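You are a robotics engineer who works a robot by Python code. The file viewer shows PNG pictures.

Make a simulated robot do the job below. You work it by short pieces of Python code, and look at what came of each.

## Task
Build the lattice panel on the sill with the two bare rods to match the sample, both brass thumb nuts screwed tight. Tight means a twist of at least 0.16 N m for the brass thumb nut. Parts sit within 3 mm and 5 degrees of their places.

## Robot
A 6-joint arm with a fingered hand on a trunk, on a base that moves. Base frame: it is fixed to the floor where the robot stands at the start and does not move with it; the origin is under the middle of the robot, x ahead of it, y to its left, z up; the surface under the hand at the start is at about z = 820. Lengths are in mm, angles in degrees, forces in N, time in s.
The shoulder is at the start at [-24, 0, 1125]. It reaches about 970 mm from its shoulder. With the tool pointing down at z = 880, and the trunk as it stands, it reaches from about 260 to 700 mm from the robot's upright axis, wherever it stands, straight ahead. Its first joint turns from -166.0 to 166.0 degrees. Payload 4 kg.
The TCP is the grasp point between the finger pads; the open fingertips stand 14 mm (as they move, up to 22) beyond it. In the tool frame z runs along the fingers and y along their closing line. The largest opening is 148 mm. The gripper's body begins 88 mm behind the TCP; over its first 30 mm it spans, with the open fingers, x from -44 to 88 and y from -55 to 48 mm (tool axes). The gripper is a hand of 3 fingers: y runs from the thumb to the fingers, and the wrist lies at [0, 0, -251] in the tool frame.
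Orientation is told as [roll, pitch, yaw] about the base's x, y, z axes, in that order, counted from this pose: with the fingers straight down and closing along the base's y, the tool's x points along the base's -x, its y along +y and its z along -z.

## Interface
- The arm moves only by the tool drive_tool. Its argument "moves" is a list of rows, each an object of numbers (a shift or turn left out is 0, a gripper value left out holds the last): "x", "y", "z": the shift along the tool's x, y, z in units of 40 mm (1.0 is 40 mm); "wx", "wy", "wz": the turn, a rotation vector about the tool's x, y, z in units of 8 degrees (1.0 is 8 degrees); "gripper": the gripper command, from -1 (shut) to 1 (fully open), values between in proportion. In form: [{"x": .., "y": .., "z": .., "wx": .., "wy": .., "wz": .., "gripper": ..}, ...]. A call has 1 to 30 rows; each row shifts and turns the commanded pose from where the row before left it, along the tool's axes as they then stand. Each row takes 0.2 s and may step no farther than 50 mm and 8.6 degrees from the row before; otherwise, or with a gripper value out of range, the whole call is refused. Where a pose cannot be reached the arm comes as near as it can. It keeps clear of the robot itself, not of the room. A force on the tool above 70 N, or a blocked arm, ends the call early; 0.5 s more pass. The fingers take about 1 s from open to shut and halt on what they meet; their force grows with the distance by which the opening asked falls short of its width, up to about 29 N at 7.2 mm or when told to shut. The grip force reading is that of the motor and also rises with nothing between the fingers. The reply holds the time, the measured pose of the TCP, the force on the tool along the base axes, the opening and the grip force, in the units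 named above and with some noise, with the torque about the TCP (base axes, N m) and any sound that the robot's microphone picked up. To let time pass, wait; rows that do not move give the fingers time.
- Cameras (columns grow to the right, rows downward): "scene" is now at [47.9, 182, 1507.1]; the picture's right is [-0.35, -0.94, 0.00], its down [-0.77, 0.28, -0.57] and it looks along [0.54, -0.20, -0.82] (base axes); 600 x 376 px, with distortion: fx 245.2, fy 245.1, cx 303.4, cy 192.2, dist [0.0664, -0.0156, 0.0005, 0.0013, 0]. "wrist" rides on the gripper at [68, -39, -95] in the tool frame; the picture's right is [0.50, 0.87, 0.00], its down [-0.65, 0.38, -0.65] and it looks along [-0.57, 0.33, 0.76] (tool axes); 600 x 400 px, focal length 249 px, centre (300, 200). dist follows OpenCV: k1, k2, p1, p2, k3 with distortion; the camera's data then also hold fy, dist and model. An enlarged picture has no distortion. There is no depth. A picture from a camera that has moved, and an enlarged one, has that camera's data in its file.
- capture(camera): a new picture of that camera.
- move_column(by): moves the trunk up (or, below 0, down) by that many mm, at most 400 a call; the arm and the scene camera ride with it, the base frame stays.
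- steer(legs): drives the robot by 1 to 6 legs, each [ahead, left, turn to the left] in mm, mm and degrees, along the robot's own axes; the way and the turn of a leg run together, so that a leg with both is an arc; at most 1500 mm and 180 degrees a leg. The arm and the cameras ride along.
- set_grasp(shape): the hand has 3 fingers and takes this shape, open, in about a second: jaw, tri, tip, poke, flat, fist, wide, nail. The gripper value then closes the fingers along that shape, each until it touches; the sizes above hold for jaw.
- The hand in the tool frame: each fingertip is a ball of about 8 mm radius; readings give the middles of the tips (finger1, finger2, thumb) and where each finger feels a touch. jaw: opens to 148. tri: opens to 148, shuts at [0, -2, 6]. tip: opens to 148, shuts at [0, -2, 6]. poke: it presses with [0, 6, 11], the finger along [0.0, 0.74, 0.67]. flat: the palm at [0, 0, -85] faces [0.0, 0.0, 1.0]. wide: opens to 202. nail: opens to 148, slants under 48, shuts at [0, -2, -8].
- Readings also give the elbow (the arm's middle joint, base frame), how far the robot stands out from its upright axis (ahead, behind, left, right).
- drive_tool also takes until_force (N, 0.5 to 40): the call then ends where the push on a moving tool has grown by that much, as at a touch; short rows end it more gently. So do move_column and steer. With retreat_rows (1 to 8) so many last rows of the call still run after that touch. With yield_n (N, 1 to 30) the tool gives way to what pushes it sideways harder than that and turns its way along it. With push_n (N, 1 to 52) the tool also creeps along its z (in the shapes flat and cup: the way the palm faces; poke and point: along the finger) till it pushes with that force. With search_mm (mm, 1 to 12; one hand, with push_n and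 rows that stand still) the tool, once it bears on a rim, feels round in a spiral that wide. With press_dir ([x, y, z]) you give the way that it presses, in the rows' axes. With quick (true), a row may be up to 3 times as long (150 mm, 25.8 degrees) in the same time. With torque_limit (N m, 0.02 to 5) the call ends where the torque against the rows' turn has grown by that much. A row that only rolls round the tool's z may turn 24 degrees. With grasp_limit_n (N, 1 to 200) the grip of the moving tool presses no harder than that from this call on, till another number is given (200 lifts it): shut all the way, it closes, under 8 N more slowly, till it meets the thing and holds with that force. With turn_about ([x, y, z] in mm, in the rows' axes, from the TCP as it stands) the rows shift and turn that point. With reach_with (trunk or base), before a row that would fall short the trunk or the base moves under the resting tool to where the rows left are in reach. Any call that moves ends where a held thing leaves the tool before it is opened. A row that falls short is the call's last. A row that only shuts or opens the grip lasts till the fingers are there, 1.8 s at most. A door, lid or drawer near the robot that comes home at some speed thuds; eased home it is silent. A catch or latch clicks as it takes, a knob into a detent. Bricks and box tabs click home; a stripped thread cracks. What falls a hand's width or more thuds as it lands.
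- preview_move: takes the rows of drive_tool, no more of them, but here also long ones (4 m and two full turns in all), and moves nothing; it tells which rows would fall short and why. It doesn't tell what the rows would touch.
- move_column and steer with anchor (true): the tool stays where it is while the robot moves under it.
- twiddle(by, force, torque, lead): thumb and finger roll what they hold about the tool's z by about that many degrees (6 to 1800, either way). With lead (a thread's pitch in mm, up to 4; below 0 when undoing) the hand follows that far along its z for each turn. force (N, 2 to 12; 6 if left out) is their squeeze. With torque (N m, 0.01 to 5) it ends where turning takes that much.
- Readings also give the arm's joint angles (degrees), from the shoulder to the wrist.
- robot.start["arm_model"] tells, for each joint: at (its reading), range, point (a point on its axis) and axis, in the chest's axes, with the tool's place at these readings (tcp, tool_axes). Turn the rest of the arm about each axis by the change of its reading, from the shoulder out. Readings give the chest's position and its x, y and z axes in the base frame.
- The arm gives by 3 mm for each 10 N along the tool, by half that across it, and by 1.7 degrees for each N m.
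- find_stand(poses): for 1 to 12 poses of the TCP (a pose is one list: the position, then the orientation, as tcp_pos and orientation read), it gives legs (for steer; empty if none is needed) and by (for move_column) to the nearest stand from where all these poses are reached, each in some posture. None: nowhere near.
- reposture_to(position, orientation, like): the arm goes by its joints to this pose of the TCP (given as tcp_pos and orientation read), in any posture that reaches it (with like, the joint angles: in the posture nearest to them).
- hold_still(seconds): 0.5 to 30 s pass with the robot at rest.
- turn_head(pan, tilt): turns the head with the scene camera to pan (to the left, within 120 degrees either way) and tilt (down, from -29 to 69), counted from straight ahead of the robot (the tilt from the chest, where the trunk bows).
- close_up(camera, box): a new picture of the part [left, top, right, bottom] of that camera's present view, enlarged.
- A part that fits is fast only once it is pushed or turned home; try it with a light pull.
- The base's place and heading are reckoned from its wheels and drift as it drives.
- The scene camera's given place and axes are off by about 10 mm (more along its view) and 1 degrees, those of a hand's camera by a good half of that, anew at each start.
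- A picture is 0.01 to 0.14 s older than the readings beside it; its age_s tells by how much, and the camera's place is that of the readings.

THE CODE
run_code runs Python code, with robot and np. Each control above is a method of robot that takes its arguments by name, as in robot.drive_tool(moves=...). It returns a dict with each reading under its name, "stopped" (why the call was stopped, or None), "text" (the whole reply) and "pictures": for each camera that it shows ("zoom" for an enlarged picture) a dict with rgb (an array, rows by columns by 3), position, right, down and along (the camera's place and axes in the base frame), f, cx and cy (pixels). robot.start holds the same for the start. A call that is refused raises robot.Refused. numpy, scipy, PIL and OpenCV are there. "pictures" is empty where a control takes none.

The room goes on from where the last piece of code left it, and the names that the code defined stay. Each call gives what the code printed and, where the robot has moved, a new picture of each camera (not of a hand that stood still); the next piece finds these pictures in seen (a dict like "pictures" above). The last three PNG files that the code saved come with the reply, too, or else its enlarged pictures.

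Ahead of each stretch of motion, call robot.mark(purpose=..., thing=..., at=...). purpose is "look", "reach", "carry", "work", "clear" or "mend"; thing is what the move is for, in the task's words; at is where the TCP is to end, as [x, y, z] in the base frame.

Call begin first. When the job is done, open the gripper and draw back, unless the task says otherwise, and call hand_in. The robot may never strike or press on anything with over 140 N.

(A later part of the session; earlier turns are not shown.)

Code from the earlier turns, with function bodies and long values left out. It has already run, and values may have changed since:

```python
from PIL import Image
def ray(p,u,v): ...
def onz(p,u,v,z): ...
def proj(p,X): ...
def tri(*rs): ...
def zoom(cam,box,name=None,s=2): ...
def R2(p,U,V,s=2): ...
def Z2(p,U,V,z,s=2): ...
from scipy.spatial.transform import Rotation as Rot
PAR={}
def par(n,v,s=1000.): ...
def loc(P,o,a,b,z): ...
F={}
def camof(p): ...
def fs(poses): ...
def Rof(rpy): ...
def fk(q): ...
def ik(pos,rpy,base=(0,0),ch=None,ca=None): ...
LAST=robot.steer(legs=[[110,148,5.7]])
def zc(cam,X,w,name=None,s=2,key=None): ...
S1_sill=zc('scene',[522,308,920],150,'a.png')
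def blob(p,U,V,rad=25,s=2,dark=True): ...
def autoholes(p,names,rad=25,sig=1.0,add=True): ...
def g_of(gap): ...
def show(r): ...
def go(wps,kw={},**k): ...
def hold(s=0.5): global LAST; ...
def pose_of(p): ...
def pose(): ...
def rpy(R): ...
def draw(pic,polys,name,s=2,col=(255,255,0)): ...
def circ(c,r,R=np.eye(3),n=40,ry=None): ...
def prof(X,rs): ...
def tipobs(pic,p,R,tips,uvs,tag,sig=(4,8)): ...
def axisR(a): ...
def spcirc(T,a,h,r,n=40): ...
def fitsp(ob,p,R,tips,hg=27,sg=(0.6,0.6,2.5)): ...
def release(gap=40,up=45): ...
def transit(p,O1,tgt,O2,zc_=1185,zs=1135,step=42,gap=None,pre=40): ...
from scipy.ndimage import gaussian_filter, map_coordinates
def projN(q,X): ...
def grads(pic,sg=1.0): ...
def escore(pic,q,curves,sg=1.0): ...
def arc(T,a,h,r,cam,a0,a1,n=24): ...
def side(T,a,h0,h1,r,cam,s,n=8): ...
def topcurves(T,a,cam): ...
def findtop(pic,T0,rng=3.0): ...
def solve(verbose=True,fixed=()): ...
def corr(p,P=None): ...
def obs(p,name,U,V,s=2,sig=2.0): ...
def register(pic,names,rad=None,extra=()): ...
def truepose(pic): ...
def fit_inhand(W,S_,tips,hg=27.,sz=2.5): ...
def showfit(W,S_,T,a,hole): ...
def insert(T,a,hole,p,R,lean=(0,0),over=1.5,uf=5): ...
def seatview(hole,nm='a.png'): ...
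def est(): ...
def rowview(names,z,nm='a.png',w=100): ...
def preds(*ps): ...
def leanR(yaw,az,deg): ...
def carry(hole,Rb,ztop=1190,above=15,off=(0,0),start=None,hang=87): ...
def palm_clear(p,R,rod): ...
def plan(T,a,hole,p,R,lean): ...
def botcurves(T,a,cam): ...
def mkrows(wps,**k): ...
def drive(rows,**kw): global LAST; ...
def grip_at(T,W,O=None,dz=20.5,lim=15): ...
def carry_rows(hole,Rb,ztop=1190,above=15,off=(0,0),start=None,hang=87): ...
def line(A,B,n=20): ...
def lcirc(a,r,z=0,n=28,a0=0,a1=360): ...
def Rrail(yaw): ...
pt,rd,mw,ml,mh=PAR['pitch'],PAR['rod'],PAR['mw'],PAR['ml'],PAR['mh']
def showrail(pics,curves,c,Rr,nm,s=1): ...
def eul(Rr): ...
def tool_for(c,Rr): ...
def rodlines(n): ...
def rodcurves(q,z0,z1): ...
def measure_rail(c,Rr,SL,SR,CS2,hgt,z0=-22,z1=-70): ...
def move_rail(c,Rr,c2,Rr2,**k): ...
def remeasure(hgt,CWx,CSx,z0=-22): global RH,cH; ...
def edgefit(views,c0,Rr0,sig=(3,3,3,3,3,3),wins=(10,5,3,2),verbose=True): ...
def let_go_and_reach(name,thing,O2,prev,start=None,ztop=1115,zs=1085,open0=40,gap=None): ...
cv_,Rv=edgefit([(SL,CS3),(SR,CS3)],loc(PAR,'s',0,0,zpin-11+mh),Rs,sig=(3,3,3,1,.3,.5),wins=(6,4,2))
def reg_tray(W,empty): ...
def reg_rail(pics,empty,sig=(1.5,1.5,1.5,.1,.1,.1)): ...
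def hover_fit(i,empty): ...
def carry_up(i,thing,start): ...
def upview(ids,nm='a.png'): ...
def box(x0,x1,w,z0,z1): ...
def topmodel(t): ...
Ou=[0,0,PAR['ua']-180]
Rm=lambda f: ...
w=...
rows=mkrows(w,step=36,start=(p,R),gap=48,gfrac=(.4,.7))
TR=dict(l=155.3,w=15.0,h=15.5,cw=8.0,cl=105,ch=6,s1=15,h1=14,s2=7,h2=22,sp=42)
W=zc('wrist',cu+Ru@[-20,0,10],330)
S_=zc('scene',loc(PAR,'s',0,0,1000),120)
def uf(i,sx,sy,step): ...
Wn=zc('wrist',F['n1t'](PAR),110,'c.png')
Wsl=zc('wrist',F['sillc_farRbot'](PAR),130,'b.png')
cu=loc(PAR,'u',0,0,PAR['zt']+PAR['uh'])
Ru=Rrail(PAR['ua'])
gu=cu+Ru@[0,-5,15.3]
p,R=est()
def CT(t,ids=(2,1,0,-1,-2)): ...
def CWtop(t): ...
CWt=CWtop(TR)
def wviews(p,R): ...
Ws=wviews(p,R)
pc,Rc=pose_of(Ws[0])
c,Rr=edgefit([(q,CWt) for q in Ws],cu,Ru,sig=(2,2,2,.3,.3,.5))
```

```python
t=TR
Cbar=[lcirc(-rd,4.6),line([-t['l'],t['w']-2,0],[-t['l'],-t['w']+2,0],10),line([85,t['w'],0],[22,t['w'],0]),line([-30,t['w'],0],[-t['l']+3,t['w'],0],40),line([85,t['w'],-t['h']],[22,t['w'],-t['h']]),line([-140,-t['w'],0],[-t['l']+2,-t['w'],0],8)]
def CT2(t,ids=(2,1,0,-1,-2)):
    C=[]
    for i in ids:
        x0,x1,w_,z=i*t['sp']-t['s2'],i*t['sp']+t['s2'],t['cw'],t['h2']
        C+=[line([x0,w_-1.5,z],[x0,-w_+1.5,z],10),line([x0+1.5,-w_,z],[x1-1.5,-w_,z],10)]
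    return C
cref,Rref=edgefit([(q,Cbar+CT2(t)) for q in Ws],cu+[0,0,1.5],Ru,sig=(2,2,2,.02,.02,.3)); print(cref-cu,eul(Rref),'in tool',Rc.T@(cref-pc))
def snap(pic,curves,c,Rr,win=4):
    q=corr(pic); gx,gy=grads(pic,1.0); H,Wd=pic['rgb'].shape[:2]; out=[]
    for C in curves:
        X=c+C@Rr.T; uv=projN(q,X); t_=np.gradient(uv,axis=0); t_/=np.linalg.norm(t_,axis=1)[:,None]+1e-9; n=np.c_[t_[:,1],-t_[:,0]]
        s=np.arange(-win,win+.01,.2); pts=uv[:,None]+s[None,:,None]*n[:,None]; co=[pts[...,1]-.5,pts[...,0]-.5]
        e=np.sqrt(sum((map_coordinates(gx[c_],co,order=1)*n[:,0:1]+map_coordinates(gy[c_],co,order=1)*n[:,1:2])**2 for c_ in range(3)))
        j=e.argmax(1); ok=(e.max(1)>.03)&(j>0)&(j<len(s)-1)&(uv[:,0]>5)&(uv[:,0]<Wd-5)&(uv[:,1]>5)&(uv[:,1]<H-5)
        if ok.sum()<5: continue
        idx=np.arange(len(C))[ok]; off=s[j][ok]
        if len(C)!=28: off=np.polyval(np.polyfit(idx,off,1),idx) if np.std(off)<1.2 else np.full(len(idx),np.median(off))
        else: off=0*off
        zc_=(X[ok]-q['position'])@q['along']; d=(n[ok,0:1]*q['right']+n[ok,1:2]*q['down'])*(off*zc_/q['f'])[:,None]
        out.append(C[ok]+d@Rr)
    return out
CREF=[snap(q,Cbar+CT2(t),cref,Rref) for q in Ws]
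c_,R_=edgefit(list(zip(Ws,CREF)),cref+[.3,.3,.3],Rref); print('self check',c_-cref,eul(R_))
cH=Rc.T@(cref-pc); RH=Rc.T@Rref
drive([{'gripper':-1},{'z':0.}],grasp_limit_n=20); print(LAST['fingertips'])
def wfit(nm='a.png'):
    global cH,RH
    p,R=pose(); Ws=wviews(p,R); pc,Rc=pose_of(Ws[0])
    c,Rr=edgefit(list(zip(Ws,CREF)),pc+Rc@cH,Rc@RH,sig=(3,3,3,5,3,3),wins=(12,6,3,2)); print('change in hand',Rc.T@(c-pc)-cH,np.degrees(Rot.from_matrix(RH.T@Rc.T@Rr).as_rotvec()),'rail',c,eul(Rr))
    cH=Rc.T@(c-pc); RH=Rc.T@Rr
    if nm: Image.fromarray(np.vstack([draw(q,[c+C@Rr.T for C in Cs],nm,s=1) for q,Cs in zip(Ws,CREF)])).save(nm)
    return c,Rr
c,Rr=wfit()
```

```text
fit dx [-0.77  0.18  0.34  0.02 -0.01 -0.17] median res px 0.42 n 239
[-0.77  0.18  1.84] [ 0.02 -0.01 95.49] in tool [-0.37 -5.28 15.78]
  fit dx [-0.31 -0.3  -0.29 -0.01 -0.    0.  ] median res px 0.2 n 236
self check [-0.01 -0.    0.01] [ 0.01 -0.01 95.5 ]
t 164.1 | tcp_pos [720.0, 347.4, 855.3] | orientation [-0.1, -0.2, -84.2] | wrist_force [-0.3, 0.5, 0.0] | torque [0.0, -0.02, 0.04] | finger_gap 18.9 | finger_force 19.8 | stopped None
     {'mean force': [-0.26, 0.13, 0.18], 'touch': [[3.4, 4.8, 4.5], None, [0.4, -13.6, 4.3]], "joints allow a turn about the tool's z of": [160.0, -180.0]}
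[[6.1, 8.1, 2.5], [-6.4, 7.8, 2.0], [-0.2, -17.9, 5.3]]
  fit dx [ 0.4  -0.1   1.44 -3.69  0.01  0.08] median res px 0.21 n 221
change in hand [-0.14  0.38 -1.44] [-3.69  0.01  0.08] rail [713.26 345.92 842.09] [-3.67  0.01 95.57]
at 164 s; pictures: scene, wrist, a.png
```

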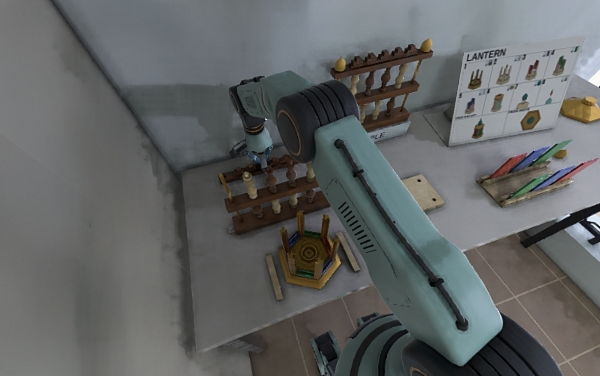

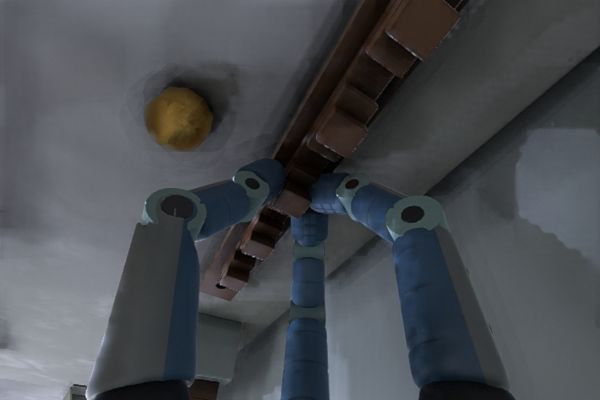

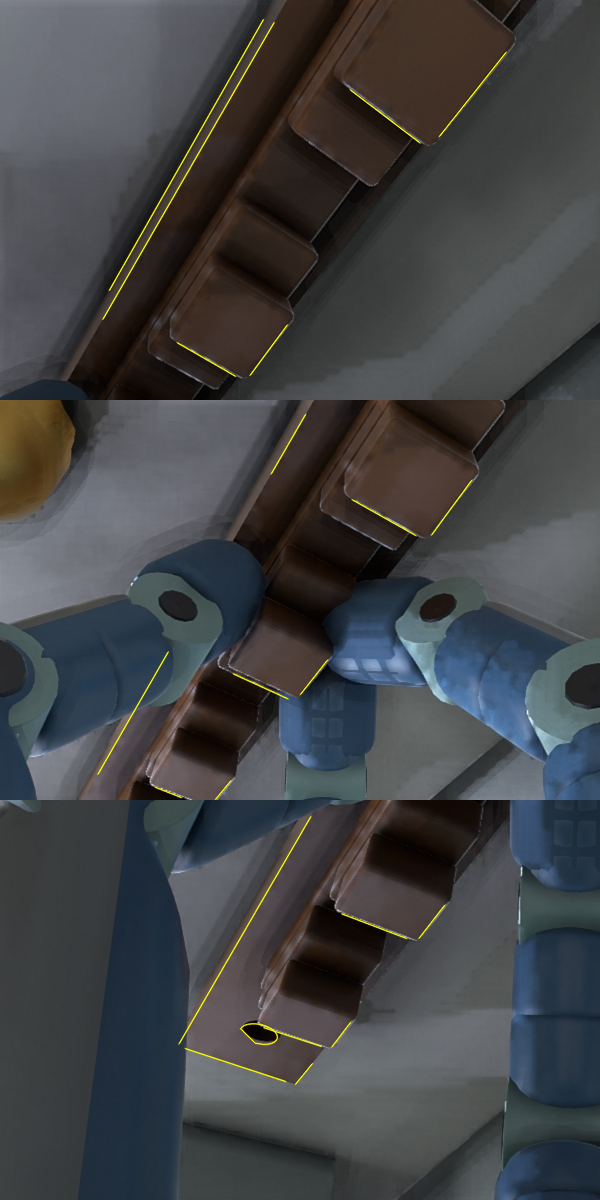

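```python
Rs=Rrail(PAR['sa']); ztip=F['rodLt'](PAR)[2]; th=TR['h']
pf,_=tool_for(loc(PAR,'s',0,0,cv_[2]+85.2+th),Rs)
robot.mark(purpose='carry',thing='top rail onto the rods',at=[float(x) for x in pf])
c2=c+Rs@[0,4,45]
drive(mkrows([tool_for(c+[0,0,10],Rr),tool_for(c2,Rs)],step=12,start=tool_for(c,Rr))); print(LAST['fingertips'])
c,Rr=wfit()
```

```text
t 165.6 | tcp_pos [716.4, 347.7, 901.4] | orientation [-3.6, -0.2, -84.2] | wrist_force [0.9, 0.0, -0.6] | torque [0.06, 0.01, -0.01] | finger_gap 18.9 | finger_force 19.8 | stopped None
     {'touch': [[4.4, 4.7, 3.8], None, [-0.3, -12.8, 4.7]], "joints allow a turn about the tool's z of": [160.0, -180.0]}
[[6.1, 8.1, 2.5], [-4.8, 8.6, 1.3], [-0.2, -17.9, 5.3]]
  fit dx [ 0.03  0.3  -0.14  0.42 -0.58  0.45] median res px 0.21 n 224
change in hand [0.3  0.07 0.14] [ 0.42 -0.58  0.45] rail [709.72 345.88 886.21] [ 0.27 -0.61 96.09]
at 166 s; pictures: scene, wrist, a.png
```

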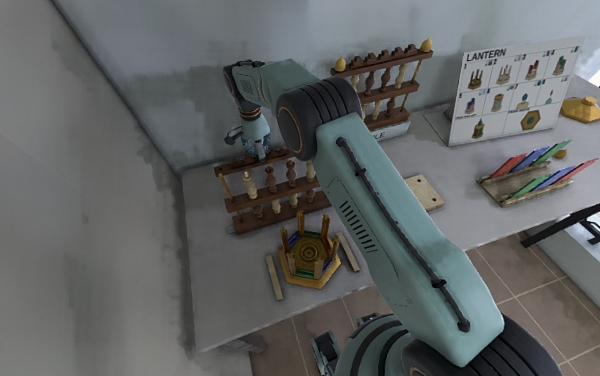

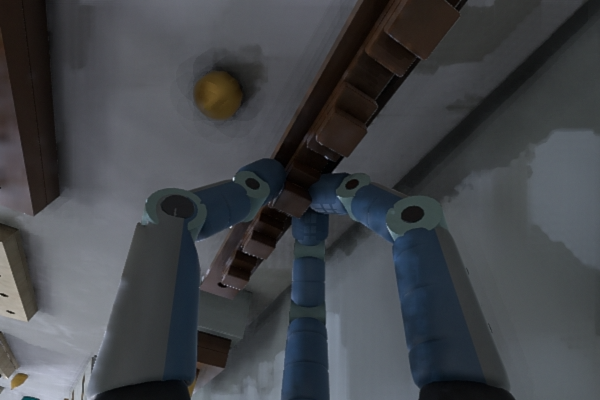

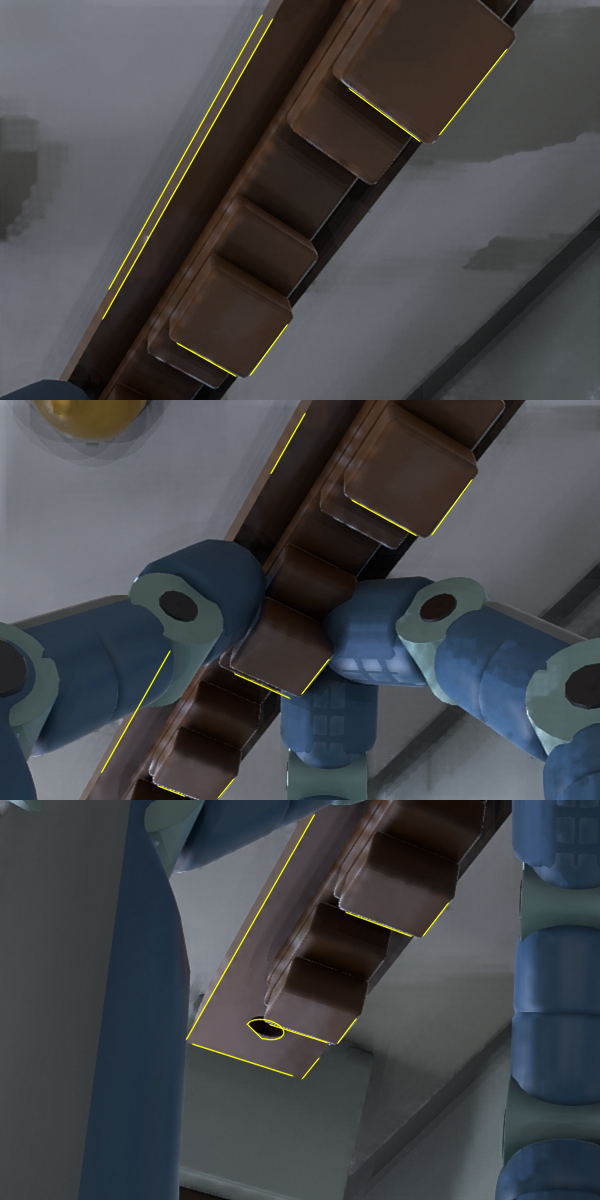

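```python
ct=loc(PAR,'s',0,0,ztip+8+th)
w=[tool_for(np.array([680,338,1000.]),Rs),tool_for(np.array([625,326,1122.]),Rs),tool_for(ct+[14,2,24],Rs),tool_for(ct+[0,0,12],Rs),tool_for(ct,Rs)]
rows=mkrows(w,step=28,start=tool_for(c,Rr)); print(len(rows),robot.preview_move(moves=rows)['text'])
drive(rows+[{'z':0.}]); print(LAST['fingertips'])
c,Rr=wfit('c.png')
tw_,tl_=TR['w'],TR['l']
CSt=[lcirc(rd,4.6),lcirc(-rd,4.6)]+sum([[line([s*(tl_-2),tw_,0],[s*55,tw_,0]),line([s*(tl_-2),-tw_,0],[s*128,-tw_,0],12),line([s*(tl_-2),tw_,-th],[s*55,tw_,-th]),line([s*tl_,tw_-2,0],[s*tl_,-tw_+2,0],10)] for s in (1,-1)],[])
def smeasure(c,Rr,z0=-22,nm='a.png'):
    SL=zc('scene',c+Rr@[115,0,-12],65); SR=zc('scene',c+Rr@[-115,0,-12],65)
    out=measure_rail(c,Rr,SL,SR,CSt,th,z0=z0,z1=z0-45); c1,R1=out[0]
    A=draw(SL,[c1+C@R1.T for C in CSt]+rodlines('rodLt'),nm); B=draw(SR,[c1+C@R1.T for C in CSt]+rodlines('rodRt'),nm); Image.fromarray(np.vstack([A[100:700],B[60:660]])).save(nm)
    return out
out=smeasure(c,Rr)
```

```text
16 every row is in reach
fingertips at the last pose, as now bent (base frame): [[532.0, 315.0, 1112.0], [533.0, 304.0, 1112.0], [506.0, 307.0, 1110.0]]
t 169.2 | tcp_pos [525.2, 306.9, 1114.5] | orientation [-3.5, -0.6, -85.3] | wrist_force [0.5, -0.6, -1.2] | torque [0.0, -0.01, -0.03] | finger_gap 18.8 | finger_force 20.2 | stopped None
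     {'touch': [None, None, [0.0, -12.5, 4.7]], "joints allow a turn about the tool's z of": [150.0, -180.0]}
[[6.1, 8.1, 2.5], [-4.8, 8.6, 1.3], [-0.2, -17.9, 5.3]]
  fit dx [-0.01  0.05  0.08 -0.01  0.05  0.16] median res px 0.2 n 223
change in hand [ 0.05 -0.01 -0.08] [-0.01  0.05  0.16] rail [ 519.37  307.16 1101.31] [ 0.21 -0.14 95.26]
  fit dx [-0.65 -0.45 -0.51 -1.08 -0.38  0.43] median res px 0.4 n 176
  fit dx [-1.47 -0.31 -0.   -0.01 -0.    0.04] median res px 0.51 n 163
  fit dx [-0.03 -0.    0.    0.   -0.   -0.  ] median res px 0.45 n 87
wrist [ 519.37  307.16 1101.31] [ 0.21 -0.14 95.26] hole-tip (along, toward robot, up): L [ 1.57 -1.16 10.11] R [ 1.57 -1.09  9.44]
free [ 518.72  306.71 1100.8 ] [-0.87 -0.52 95.69] hole-tip (along, toward robot, up): L [ 1.28  0.25 10.48] R [ 1.3  -1.72  8.05]
zfixed [ 517.9   306.85 1101.31] [ 0.2  -0.15 95.31] hole-tip (along, toward robot, up): L [ 1.39  0.43 10.12] R [1.39 0.29 9.43]
at 169 s; pictures: scene, wrist, c.png, a.png
```

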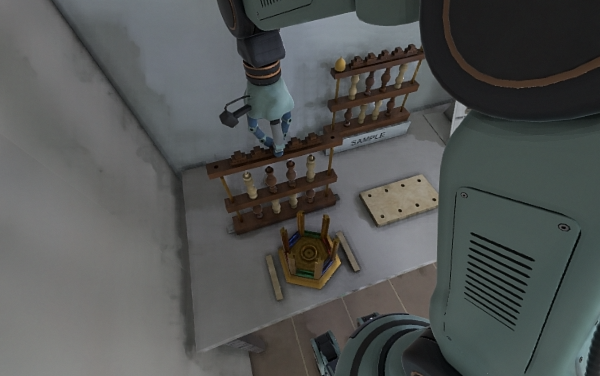

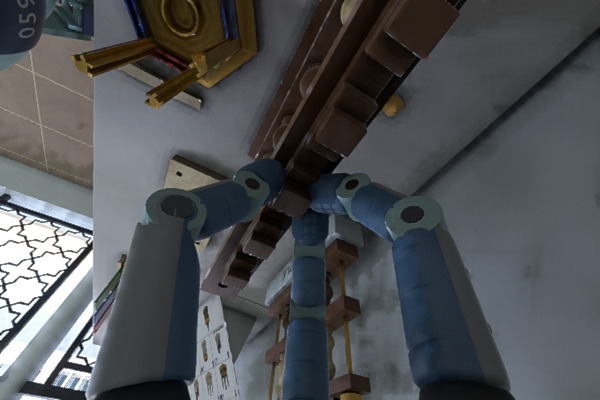

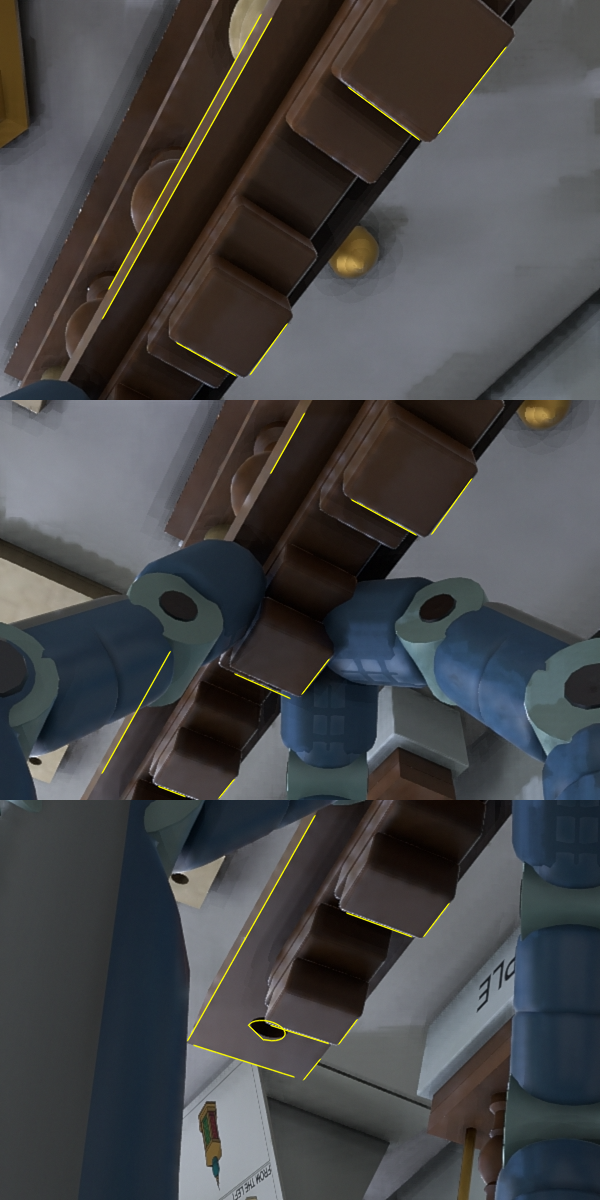

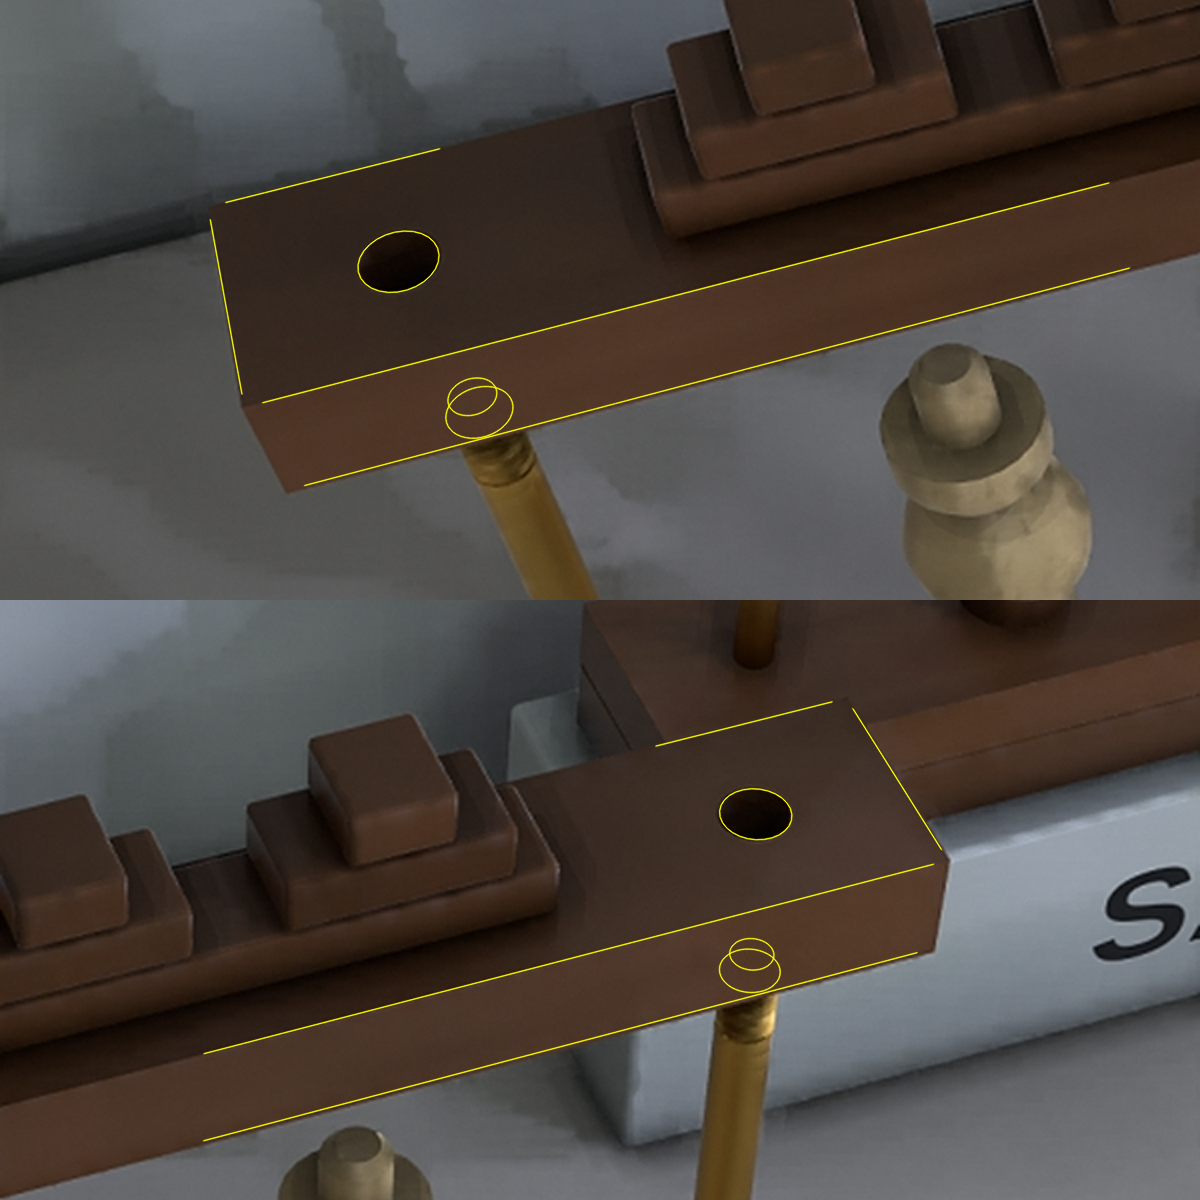

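```python
def mkCS(tl_,tw_,th_): return [lcirc(rd,4.6),lcirc(-rd,4.6)]+sum([[line([s*(tl_-2),tw_,0],[s*55,tw_,0]),line([s*(tl_-2),-tw_,0],[s*120,-tw_,0],14),line([s*(tl_-2),tw_,-th_],[s*55,tw_,-th_]),line([s*tl_,tw_-2,0],[s*tl_,-tw_+2,0],10)] for s in (1,-1)],[])
SL=zc('scene',c+Rr@[115,0,-12],65); SR=zc('scene',c+Rr@[-115,0,-12],65)
for th_ in (15.4,15.8,16.1):
    c1,R1=edgefit([(SL,mkCS(ml,mw,th_)),(SR,mkCS(ml,mw,th_))],c,Rr,sig=(3,3,3,.2,.15,.5),wins=(6,4,2)); print(th_,c1,eul(R1))
c1,R1=edgefit([(SL,[lcirc(rd,4.6)]),(SR,[lcirc(-rd,4.6)])],c,Rr,sig=(3,3,3,.02,.02,.5),wins=(6,4,2)); print('holes only',c1,eul(R1))
th=15.8; CSt=mkCS(ml,mw,th); out=smeasure(c,Rr)
```

```text
fit dx [ 0.23 -0.24 -1.42 -0.03 -0.05  0.12] median res px 0.34 n 188
15.4 [ 519.59  306.92 1099.89] [ 0.18 -0.19 95.38]
  fit dx [ 0.25 -0.24 -1.42 -0.06 -0.05  0.13] median res px 0.2 n 189
15.8 [ 519.61  306.92 1099.89] [ 0.16 -0.2  95.39]
  fit dx [ 0.51 -0.12 -1.63 -0.15  0.08 -0.  ] median res px 0.2 n 189
16.1 [ 519.88  307.04 1099.68] [ 0.06 -0.06 95.26]
  fit dx [ 0.32 -0.2  -1.45 -0.   -0.    0.08] median res px 0.23 n 62
holes only [ 519.69  306.97 1099.86] [ 0.21 -0.14 95.35]
  fit dx [ 0.23 -0.25 -1.4  -0.07 -0.06  0.13] median res px 0.21 n 189
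  fit dx [-1.06 -0.58 -0.    0.06 -0.    0.07] median res px 0.23 n 166
  fit dx [-0.03 -0.01  0.    0.   -0.   -0.  ] median res px 0.46 n 88
wrist [ 519.37  307.16 1101.31] [ 0.21 -0.14 95.26] hole-tip (along, toward robot, up): L [ 1.58 -1.15  9.89] R [ 1.58 -1.09  9.22]
free [ 519.6   306.91 1099.91] [ 0.14 -0.21 95.4 ] hole-tip (along, toward robot, up): L [ 1.32 -1.07  8.64] R [ 1.33 -1.64  7.67]
zfixed [ 518.3   306.58 1101.31] [ 0.27 -0.14 95.33] hole-tip (along, toward robot, up): L [1.09 0.14 9.89] R [ 1.1  -0.12  9.22]
at 169 s; pictures: a.png
```

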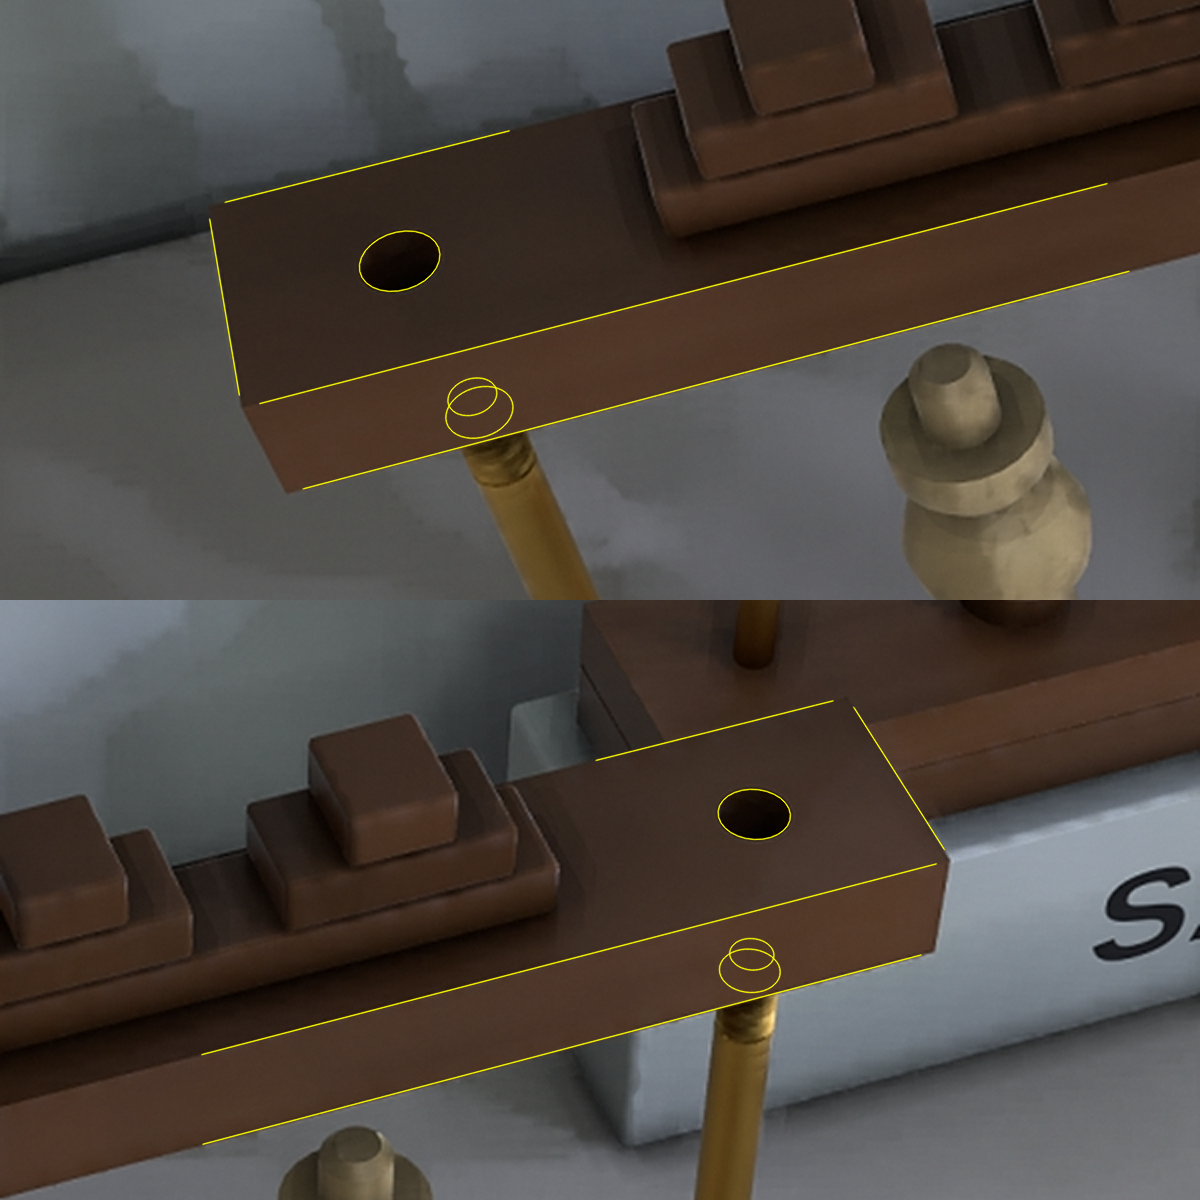

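```python
c1,R1=out[0]; ctg=out[2][0]+[0,0,2.8+th]
drive(move_rail(c1,R1,ctg,R1,step=3,ease=False)+[{'z':0.}])
c,Rr=wfit(None); out=smeasure(c,Rr,z0=-25)
```

```text
t 169.9 | tcp_pos [524.8, 306.2, 1108.5] | orientation [-3.6, -0.7, -85.1] | wrist_force [1.1, 0.4, -0.8] | torque [0.04, -0.01, 0.0] | finger_gap 18.8 | finger_force 20.1 | stopped None
     {'touch': [None, None, [0.2, -12.5, 4.5]], "joints allow a turn about the tool's z of": [150.0, -180.0]}
  fit dx [ 0.01 -0.01 -0.01  0.01  0.03  0.01] median res px 0.21 n 228
change in hand [-0.01  0.01  0.01] [0.01 0.03 0.01] rail [ 517.53  304.48 1095.88] [ 0.17  0.02 95.22]
  fit dx [ 0.38  0.92 -0.87  0.07 -0.14  0.15] median res px 0.22 n 189
  fit dx [-0.42  0.8  -0.    0.08 -0.    0.01] median res px 0.24 n 175
  fit dx [-0.03  0.02  0.    0.   -0.   -0.  ] median res px 0.53 n 96
wrist [ 517.53  304.48 1095.88] [ 0.17  0.02 95.22] hole-tip (along, toward robot, up): L [-1.    0.79  4.07] R [-1.    1.08  4.18]
free [ 517.91  305.4  1095.01] [ 0.24 -0.12 95.36] hole-tip (along, toward robot, up): L [-0.08  0.69  3.52] R [-0.08  0.28  2.98]
zfixed [ 517.11  305.28 1095.88] [ 0.25  0.02 95.23] hole-tip (along, toward robot, up): L [-0.16  1.18  4.07] R [-0.16  1.42  4.18]
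at 170 s; pictures: scene, wrist, a.png
```

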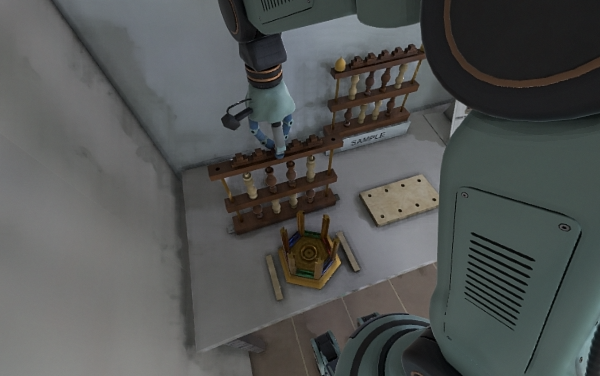

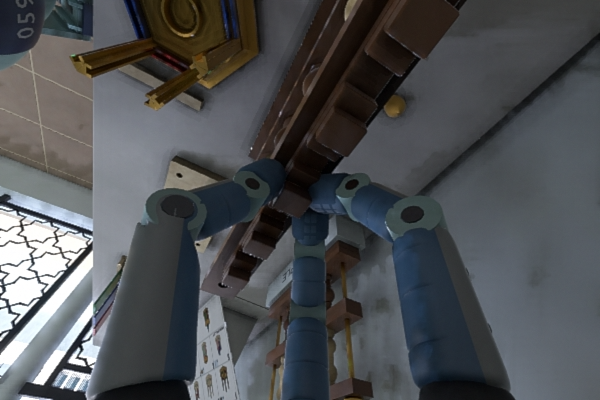

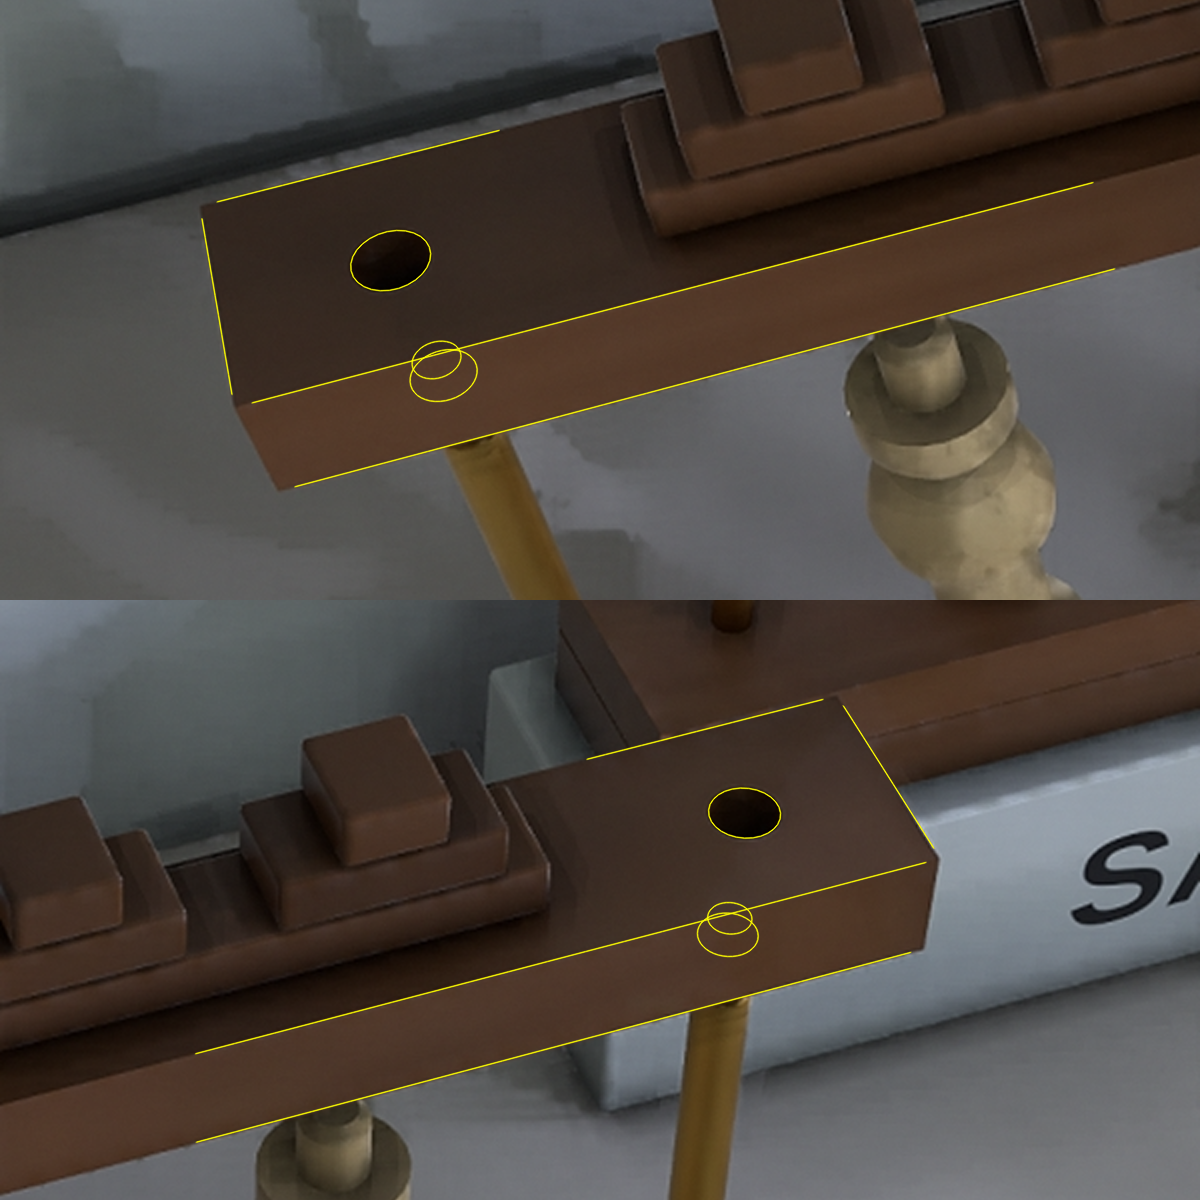

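```python
c1,R1=out[0]; ca_=c1+Rs@[0,-.3,-2]; cb_=ca_+[0,0,-13]
drive(move_rail(c1,R1,ca_,R1,step=3,ease=False)+move_rail(ca_,R1,cb_,R1,step=2,ease=False),until_force=2.5)
c,Rr=wfit(None); out=smeasure(c,Rr,z0=-40)
```

```text
t 172.0 | tcp_pos [522.1, 307.4, 1094.5] | orientation [-3.6, -0.6, -85.2] | wrist_force [-0.4, -0.1, -1.4] | torque [0.0, 0.0, -0.06] | finger_gap 18.8 | finger_force 20.0 | stopped None
     {'touch': [None, None, [0.2, -13.3, 5.3]], "joints allow a turn about the tool's z of": [150.0, -180.0]}
  fit dx [ 0.01  0.   -0.01 -0.   -0.06 -0.03] median res px 0.21 n 224
change in hand [0.   0.01 0.01] [-0.   -0.06 -0.03] rail [ 517.77  305.41 1080.94] [ 0.26 -0.11 95.2 ]
  fit dx [-0.47  0.44 -0.93 -0.11 -0.06  0.14] median res px 0.21 n 188
  fit dx [-1.31  0.27 -0.    0.01 -0.    0.08] median res px 0.24 n 175
  fit dx [-0.06  0.02  0.    0.    0.   -0.  ] median res px 0.43 n 94
wrist [ 517.77  305.41 1080.94] [ 0.26 -0.11 95.2 ] hole-tip (along, toward robot, up): L [ -0.06   0.43 -10.56] R [ -0.06   0.78 -11.07]
free [ 517.3   305.85 1080.01] [ 0.15 -0.16 95.34] hole-tip (along, toward robot, up): L [  0.43   1.17 -11.35] R [  0.43   0.84 -12.13]
zfixed [ 516.46  305.68 1080.94] [ 0.27 -0.11 95.28] hole-tip (along, toward robot, up): L [  0.33   1.9  -10.56] R [  0.33   1.87 -11.07]
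at 172 s; pictures: scene, wrist, a.png
```

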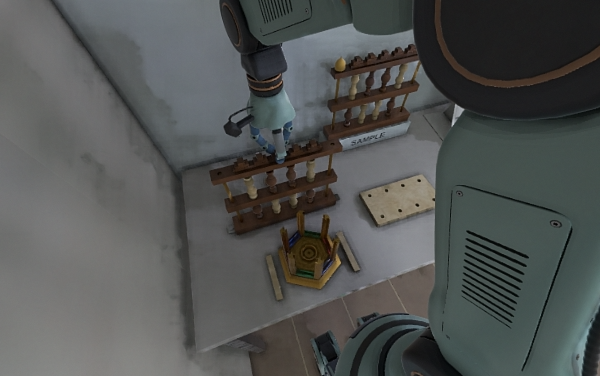

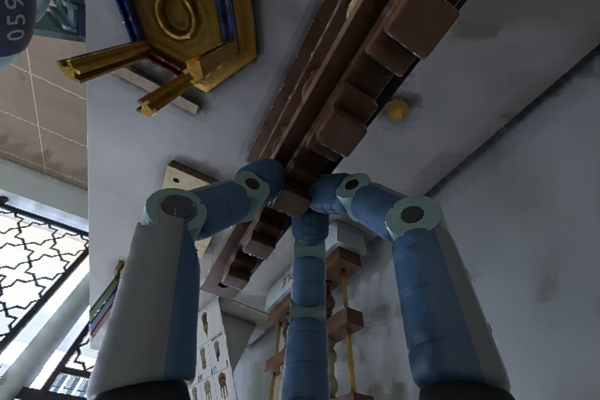

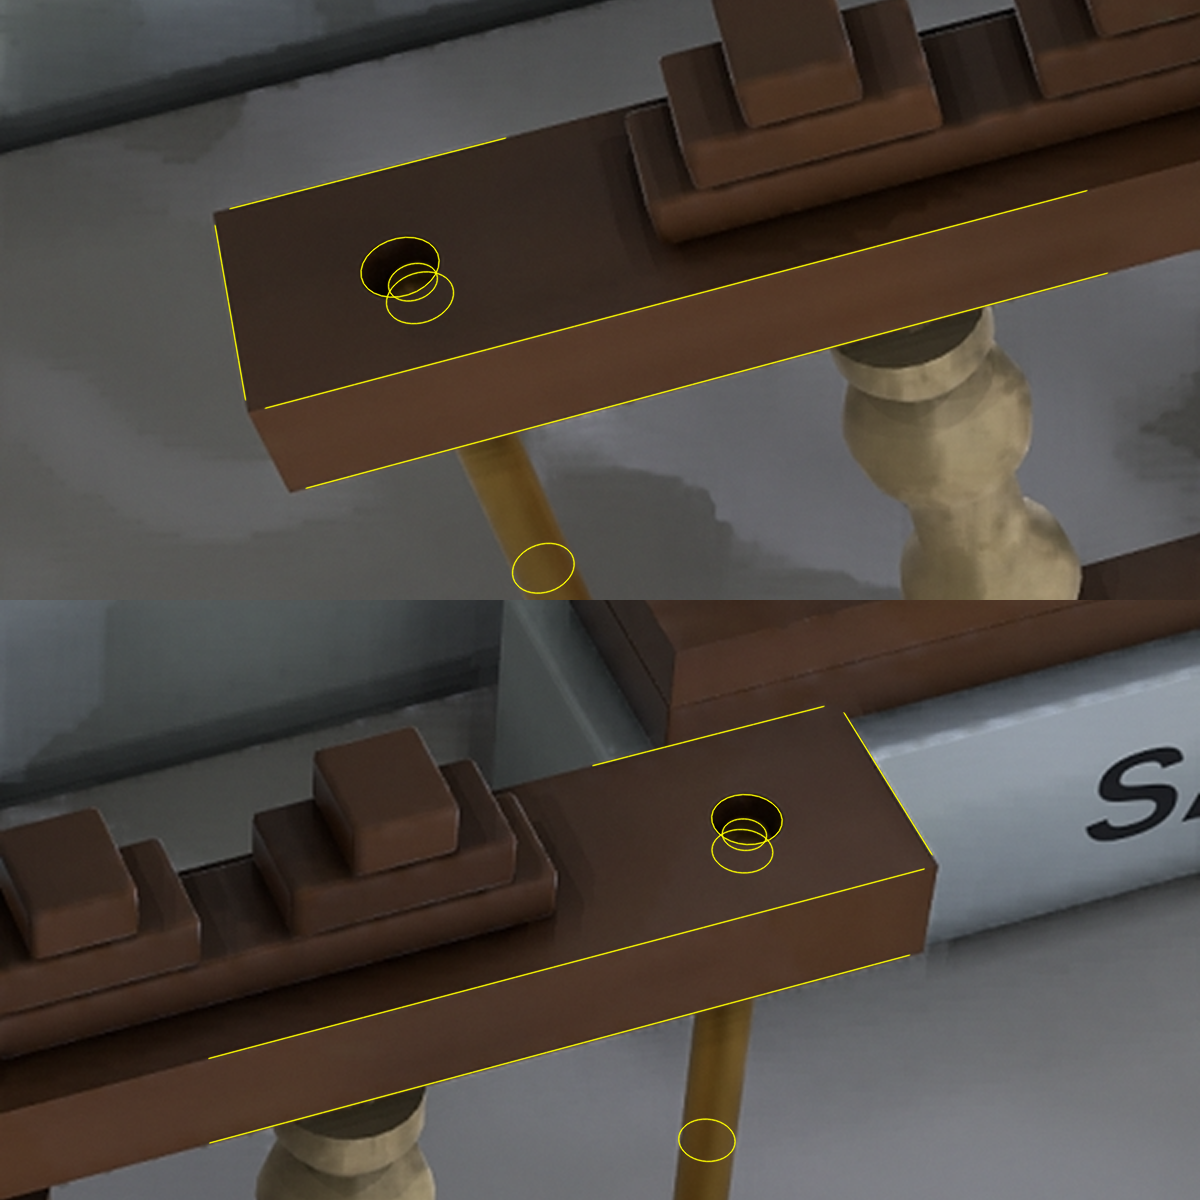

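```python
c1,R1=out[0]; zseat=cv_[2]+85.2+th; ca_=np.r_[out[2][0][:2],c1[2]-3]+Rs@[-.1,-.1,0]; cb_=np.r_[ca_[:2],zseat-2]
drive(move_rail(c1,R1,ca_,R1,step=3,ease=False)+move_rail(ca_,R1,cb_,R1,step=2.2,ease=False),until_force=6)
c,Rr=wfit(None); out=smeasure(c,Rr,z0=-55); print('seat',zseat)
```

```text
t 173.2 | tcp_pos [523.8, 306.7, 1094.7] | orientation [-3.6, -0.6, -85.2] | wrist_force [0.0, 1.1, 0.7] | torque [-0.02, 0.03, -0.02] | finger_gap 18.8 | finger_force 19.4 | stopped stopped in row 3: the force on the tool changed by as much as was asked; the commanded pose now lies on the row's line, as far along as the tool got
     {'touch': [None, None, [0.0, -13.1, 5.1]], "joints allow a turn about the tool's z of": [150.0, -180.0], 'stopped in row 3': "the force on the tool changed by as much as was asked; the commanded pose now lies on the row's line, as far along as the tool got"}
  fit dx [-0.08  0.03  0.23  0.12  0.14  0.04] median res px 0.2 n 222
change in hand [ 0.04 -0.09 -0.22] [0.12 0.14 0.04] rail [ 517.3   304.96 1080.75] [ 0.28  0.06 95.35]
  fit dx [-0.09  0.48 -1.27 -0.01 -0.13  0.02] median res px 0.21 n 188
  fit dx [-1.19  0.24 -0.    0.04 -0.   -0.1 ] median res px 0.21 n 168
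  fit dx [ 0.03 -0.33  0.   -0.   -0.    0.  ] median res px 0.61 n 82
wrist [ 517.3   304.96 1080.75] [ 0.28  0.06 95.35] hole-tip (along, toward robot, up): L [ -0.16   1.34 -11.15] R [ -0.16   1.03 -10.86]
free [ 517.2   305.44 1079.48] [ 0.27 -0.07 95.36] hole-tip (along, toward robot, up): L [  0.37   1.43 -12.1 ] R [  0.37   1.04 -12.45]
zfixed [ 516.1   305.2  1080.75] [ 0.32  0.06 95.25] hole-tip (along, toward robot, up): L [  0.19   2.29 -11.15] R [  0.19   2.43 -10.86]
seat 1062.9849148229193
at 173 s; pictures: scene, wrist, a.png
```

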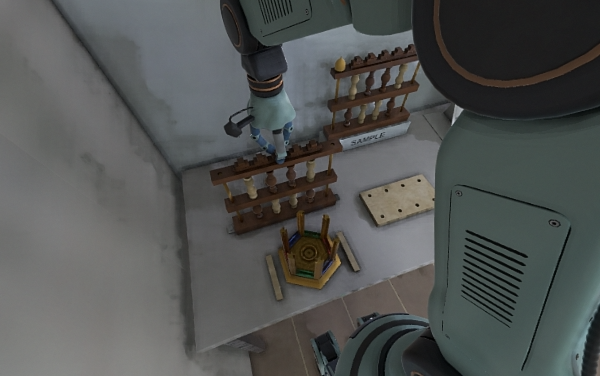

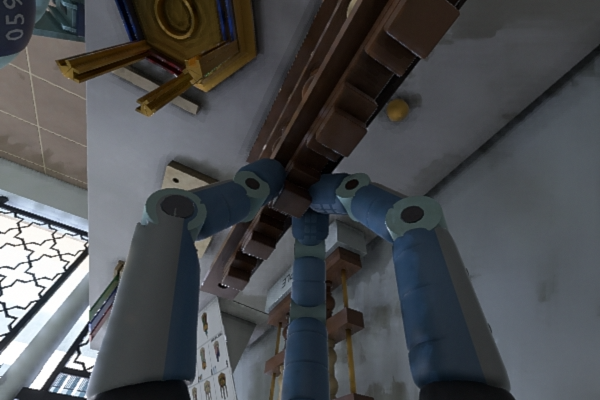

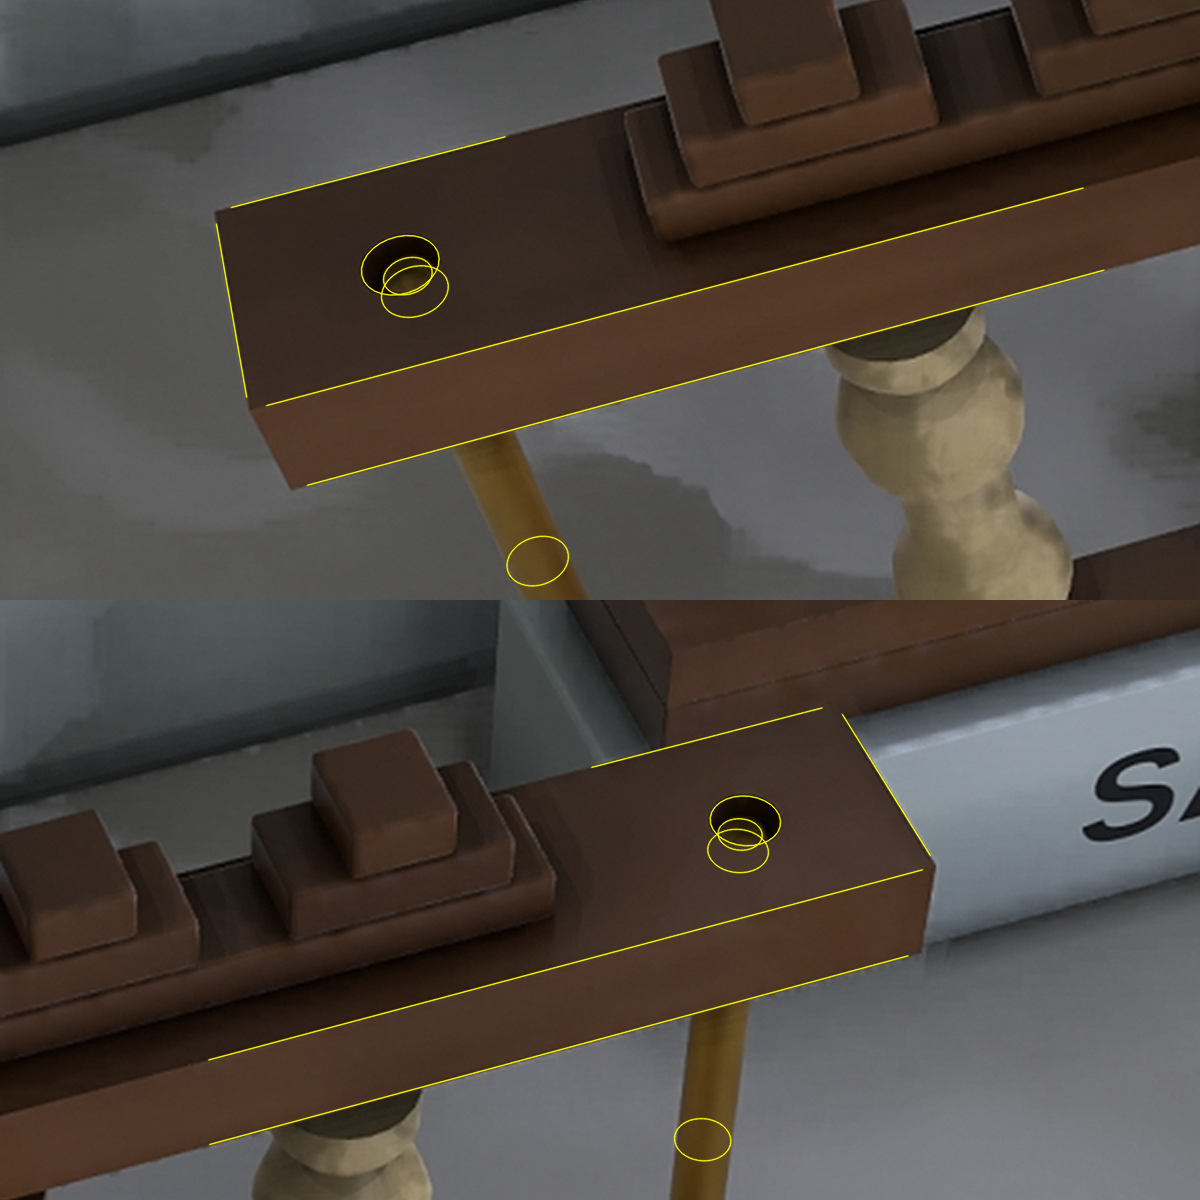

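```python
c1,R1=out[0]; ca_=c1+[0,0,2.0]; cb_=ca_+Rs@[-.2,-1.1,0]
drive(move_rail(c1,R1,ca_,R1,step=3,ease=False)+move_rail(ca_,R1,cb_,R1,step=3,ease=False)+[{'z':0.},{'z':0.}])
c,Rr=wfit(None); out=smeasure(c,Rr,z0=-42)
```

```text
t 174.0 | tcp_pos [525.3, 306.5, 1095.1] | orientation [-3.6, -0.6, -85.2] | wrist_force [-0.4, 0.7, -0.9] | torque [-0.02, 0.0, 0.02] | finger_gap 18.8 | finger_force 20.2 | stopped None
     {'mean force': [-0.36, 0.06, -1.24], 'touch': [None, None, [-0.4, -12.5, 5.6]], "joints allow a turn about the tool's z of": [150.0, -180.0]}
  fit dx [-0.03  0.07 -0.04  0.1  -0.34 -0.03] median res px 0.22 n 228
change in hand [ 0.07 -0.03  0.04] [ 0.1  -0.34 -0.03] rail [ 519.26  305.33 1081.65] [ 0.42 -0.31 95.21]
  fit dx [-0.11 -0.42 -0.51 -0.04 -0.07  0.13] median res px 0.21 n 187
  fit dx [-0.56 -0.34 -0.   -0.   -0.    0.08] median res px 0.2 n 189
  fit dx [ 0.06 -0.34  0.   -0.   -0.    0.  ] median res px 0.52 n 97
wrist [ 519.26  305.33 1081.65] [ 0.42 -0.31 95.21] hole-tip (along, toward robot, up): L [ 0.14 -0.9  -9.38] R [  0.15  -0.57 -10.82]
free [ 519.16  304.91 1081.15] [ 0.38 -0.38 95.34] hole-tip (along, toward robot, up): L [-0.25 -0.46 -9.72] R [ -0.24  -0.75 -11.5 ]
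zfixed [ 518.7   304.98 1081.65] [ 0.42 -0.31 95.29] hole-tip (along, toward robot, up): L [-0.15 -0.13 -9.37] R [ -0.14  -0.17 -10.84]
at 174 s; pictures: scene, wrist, a.png
```

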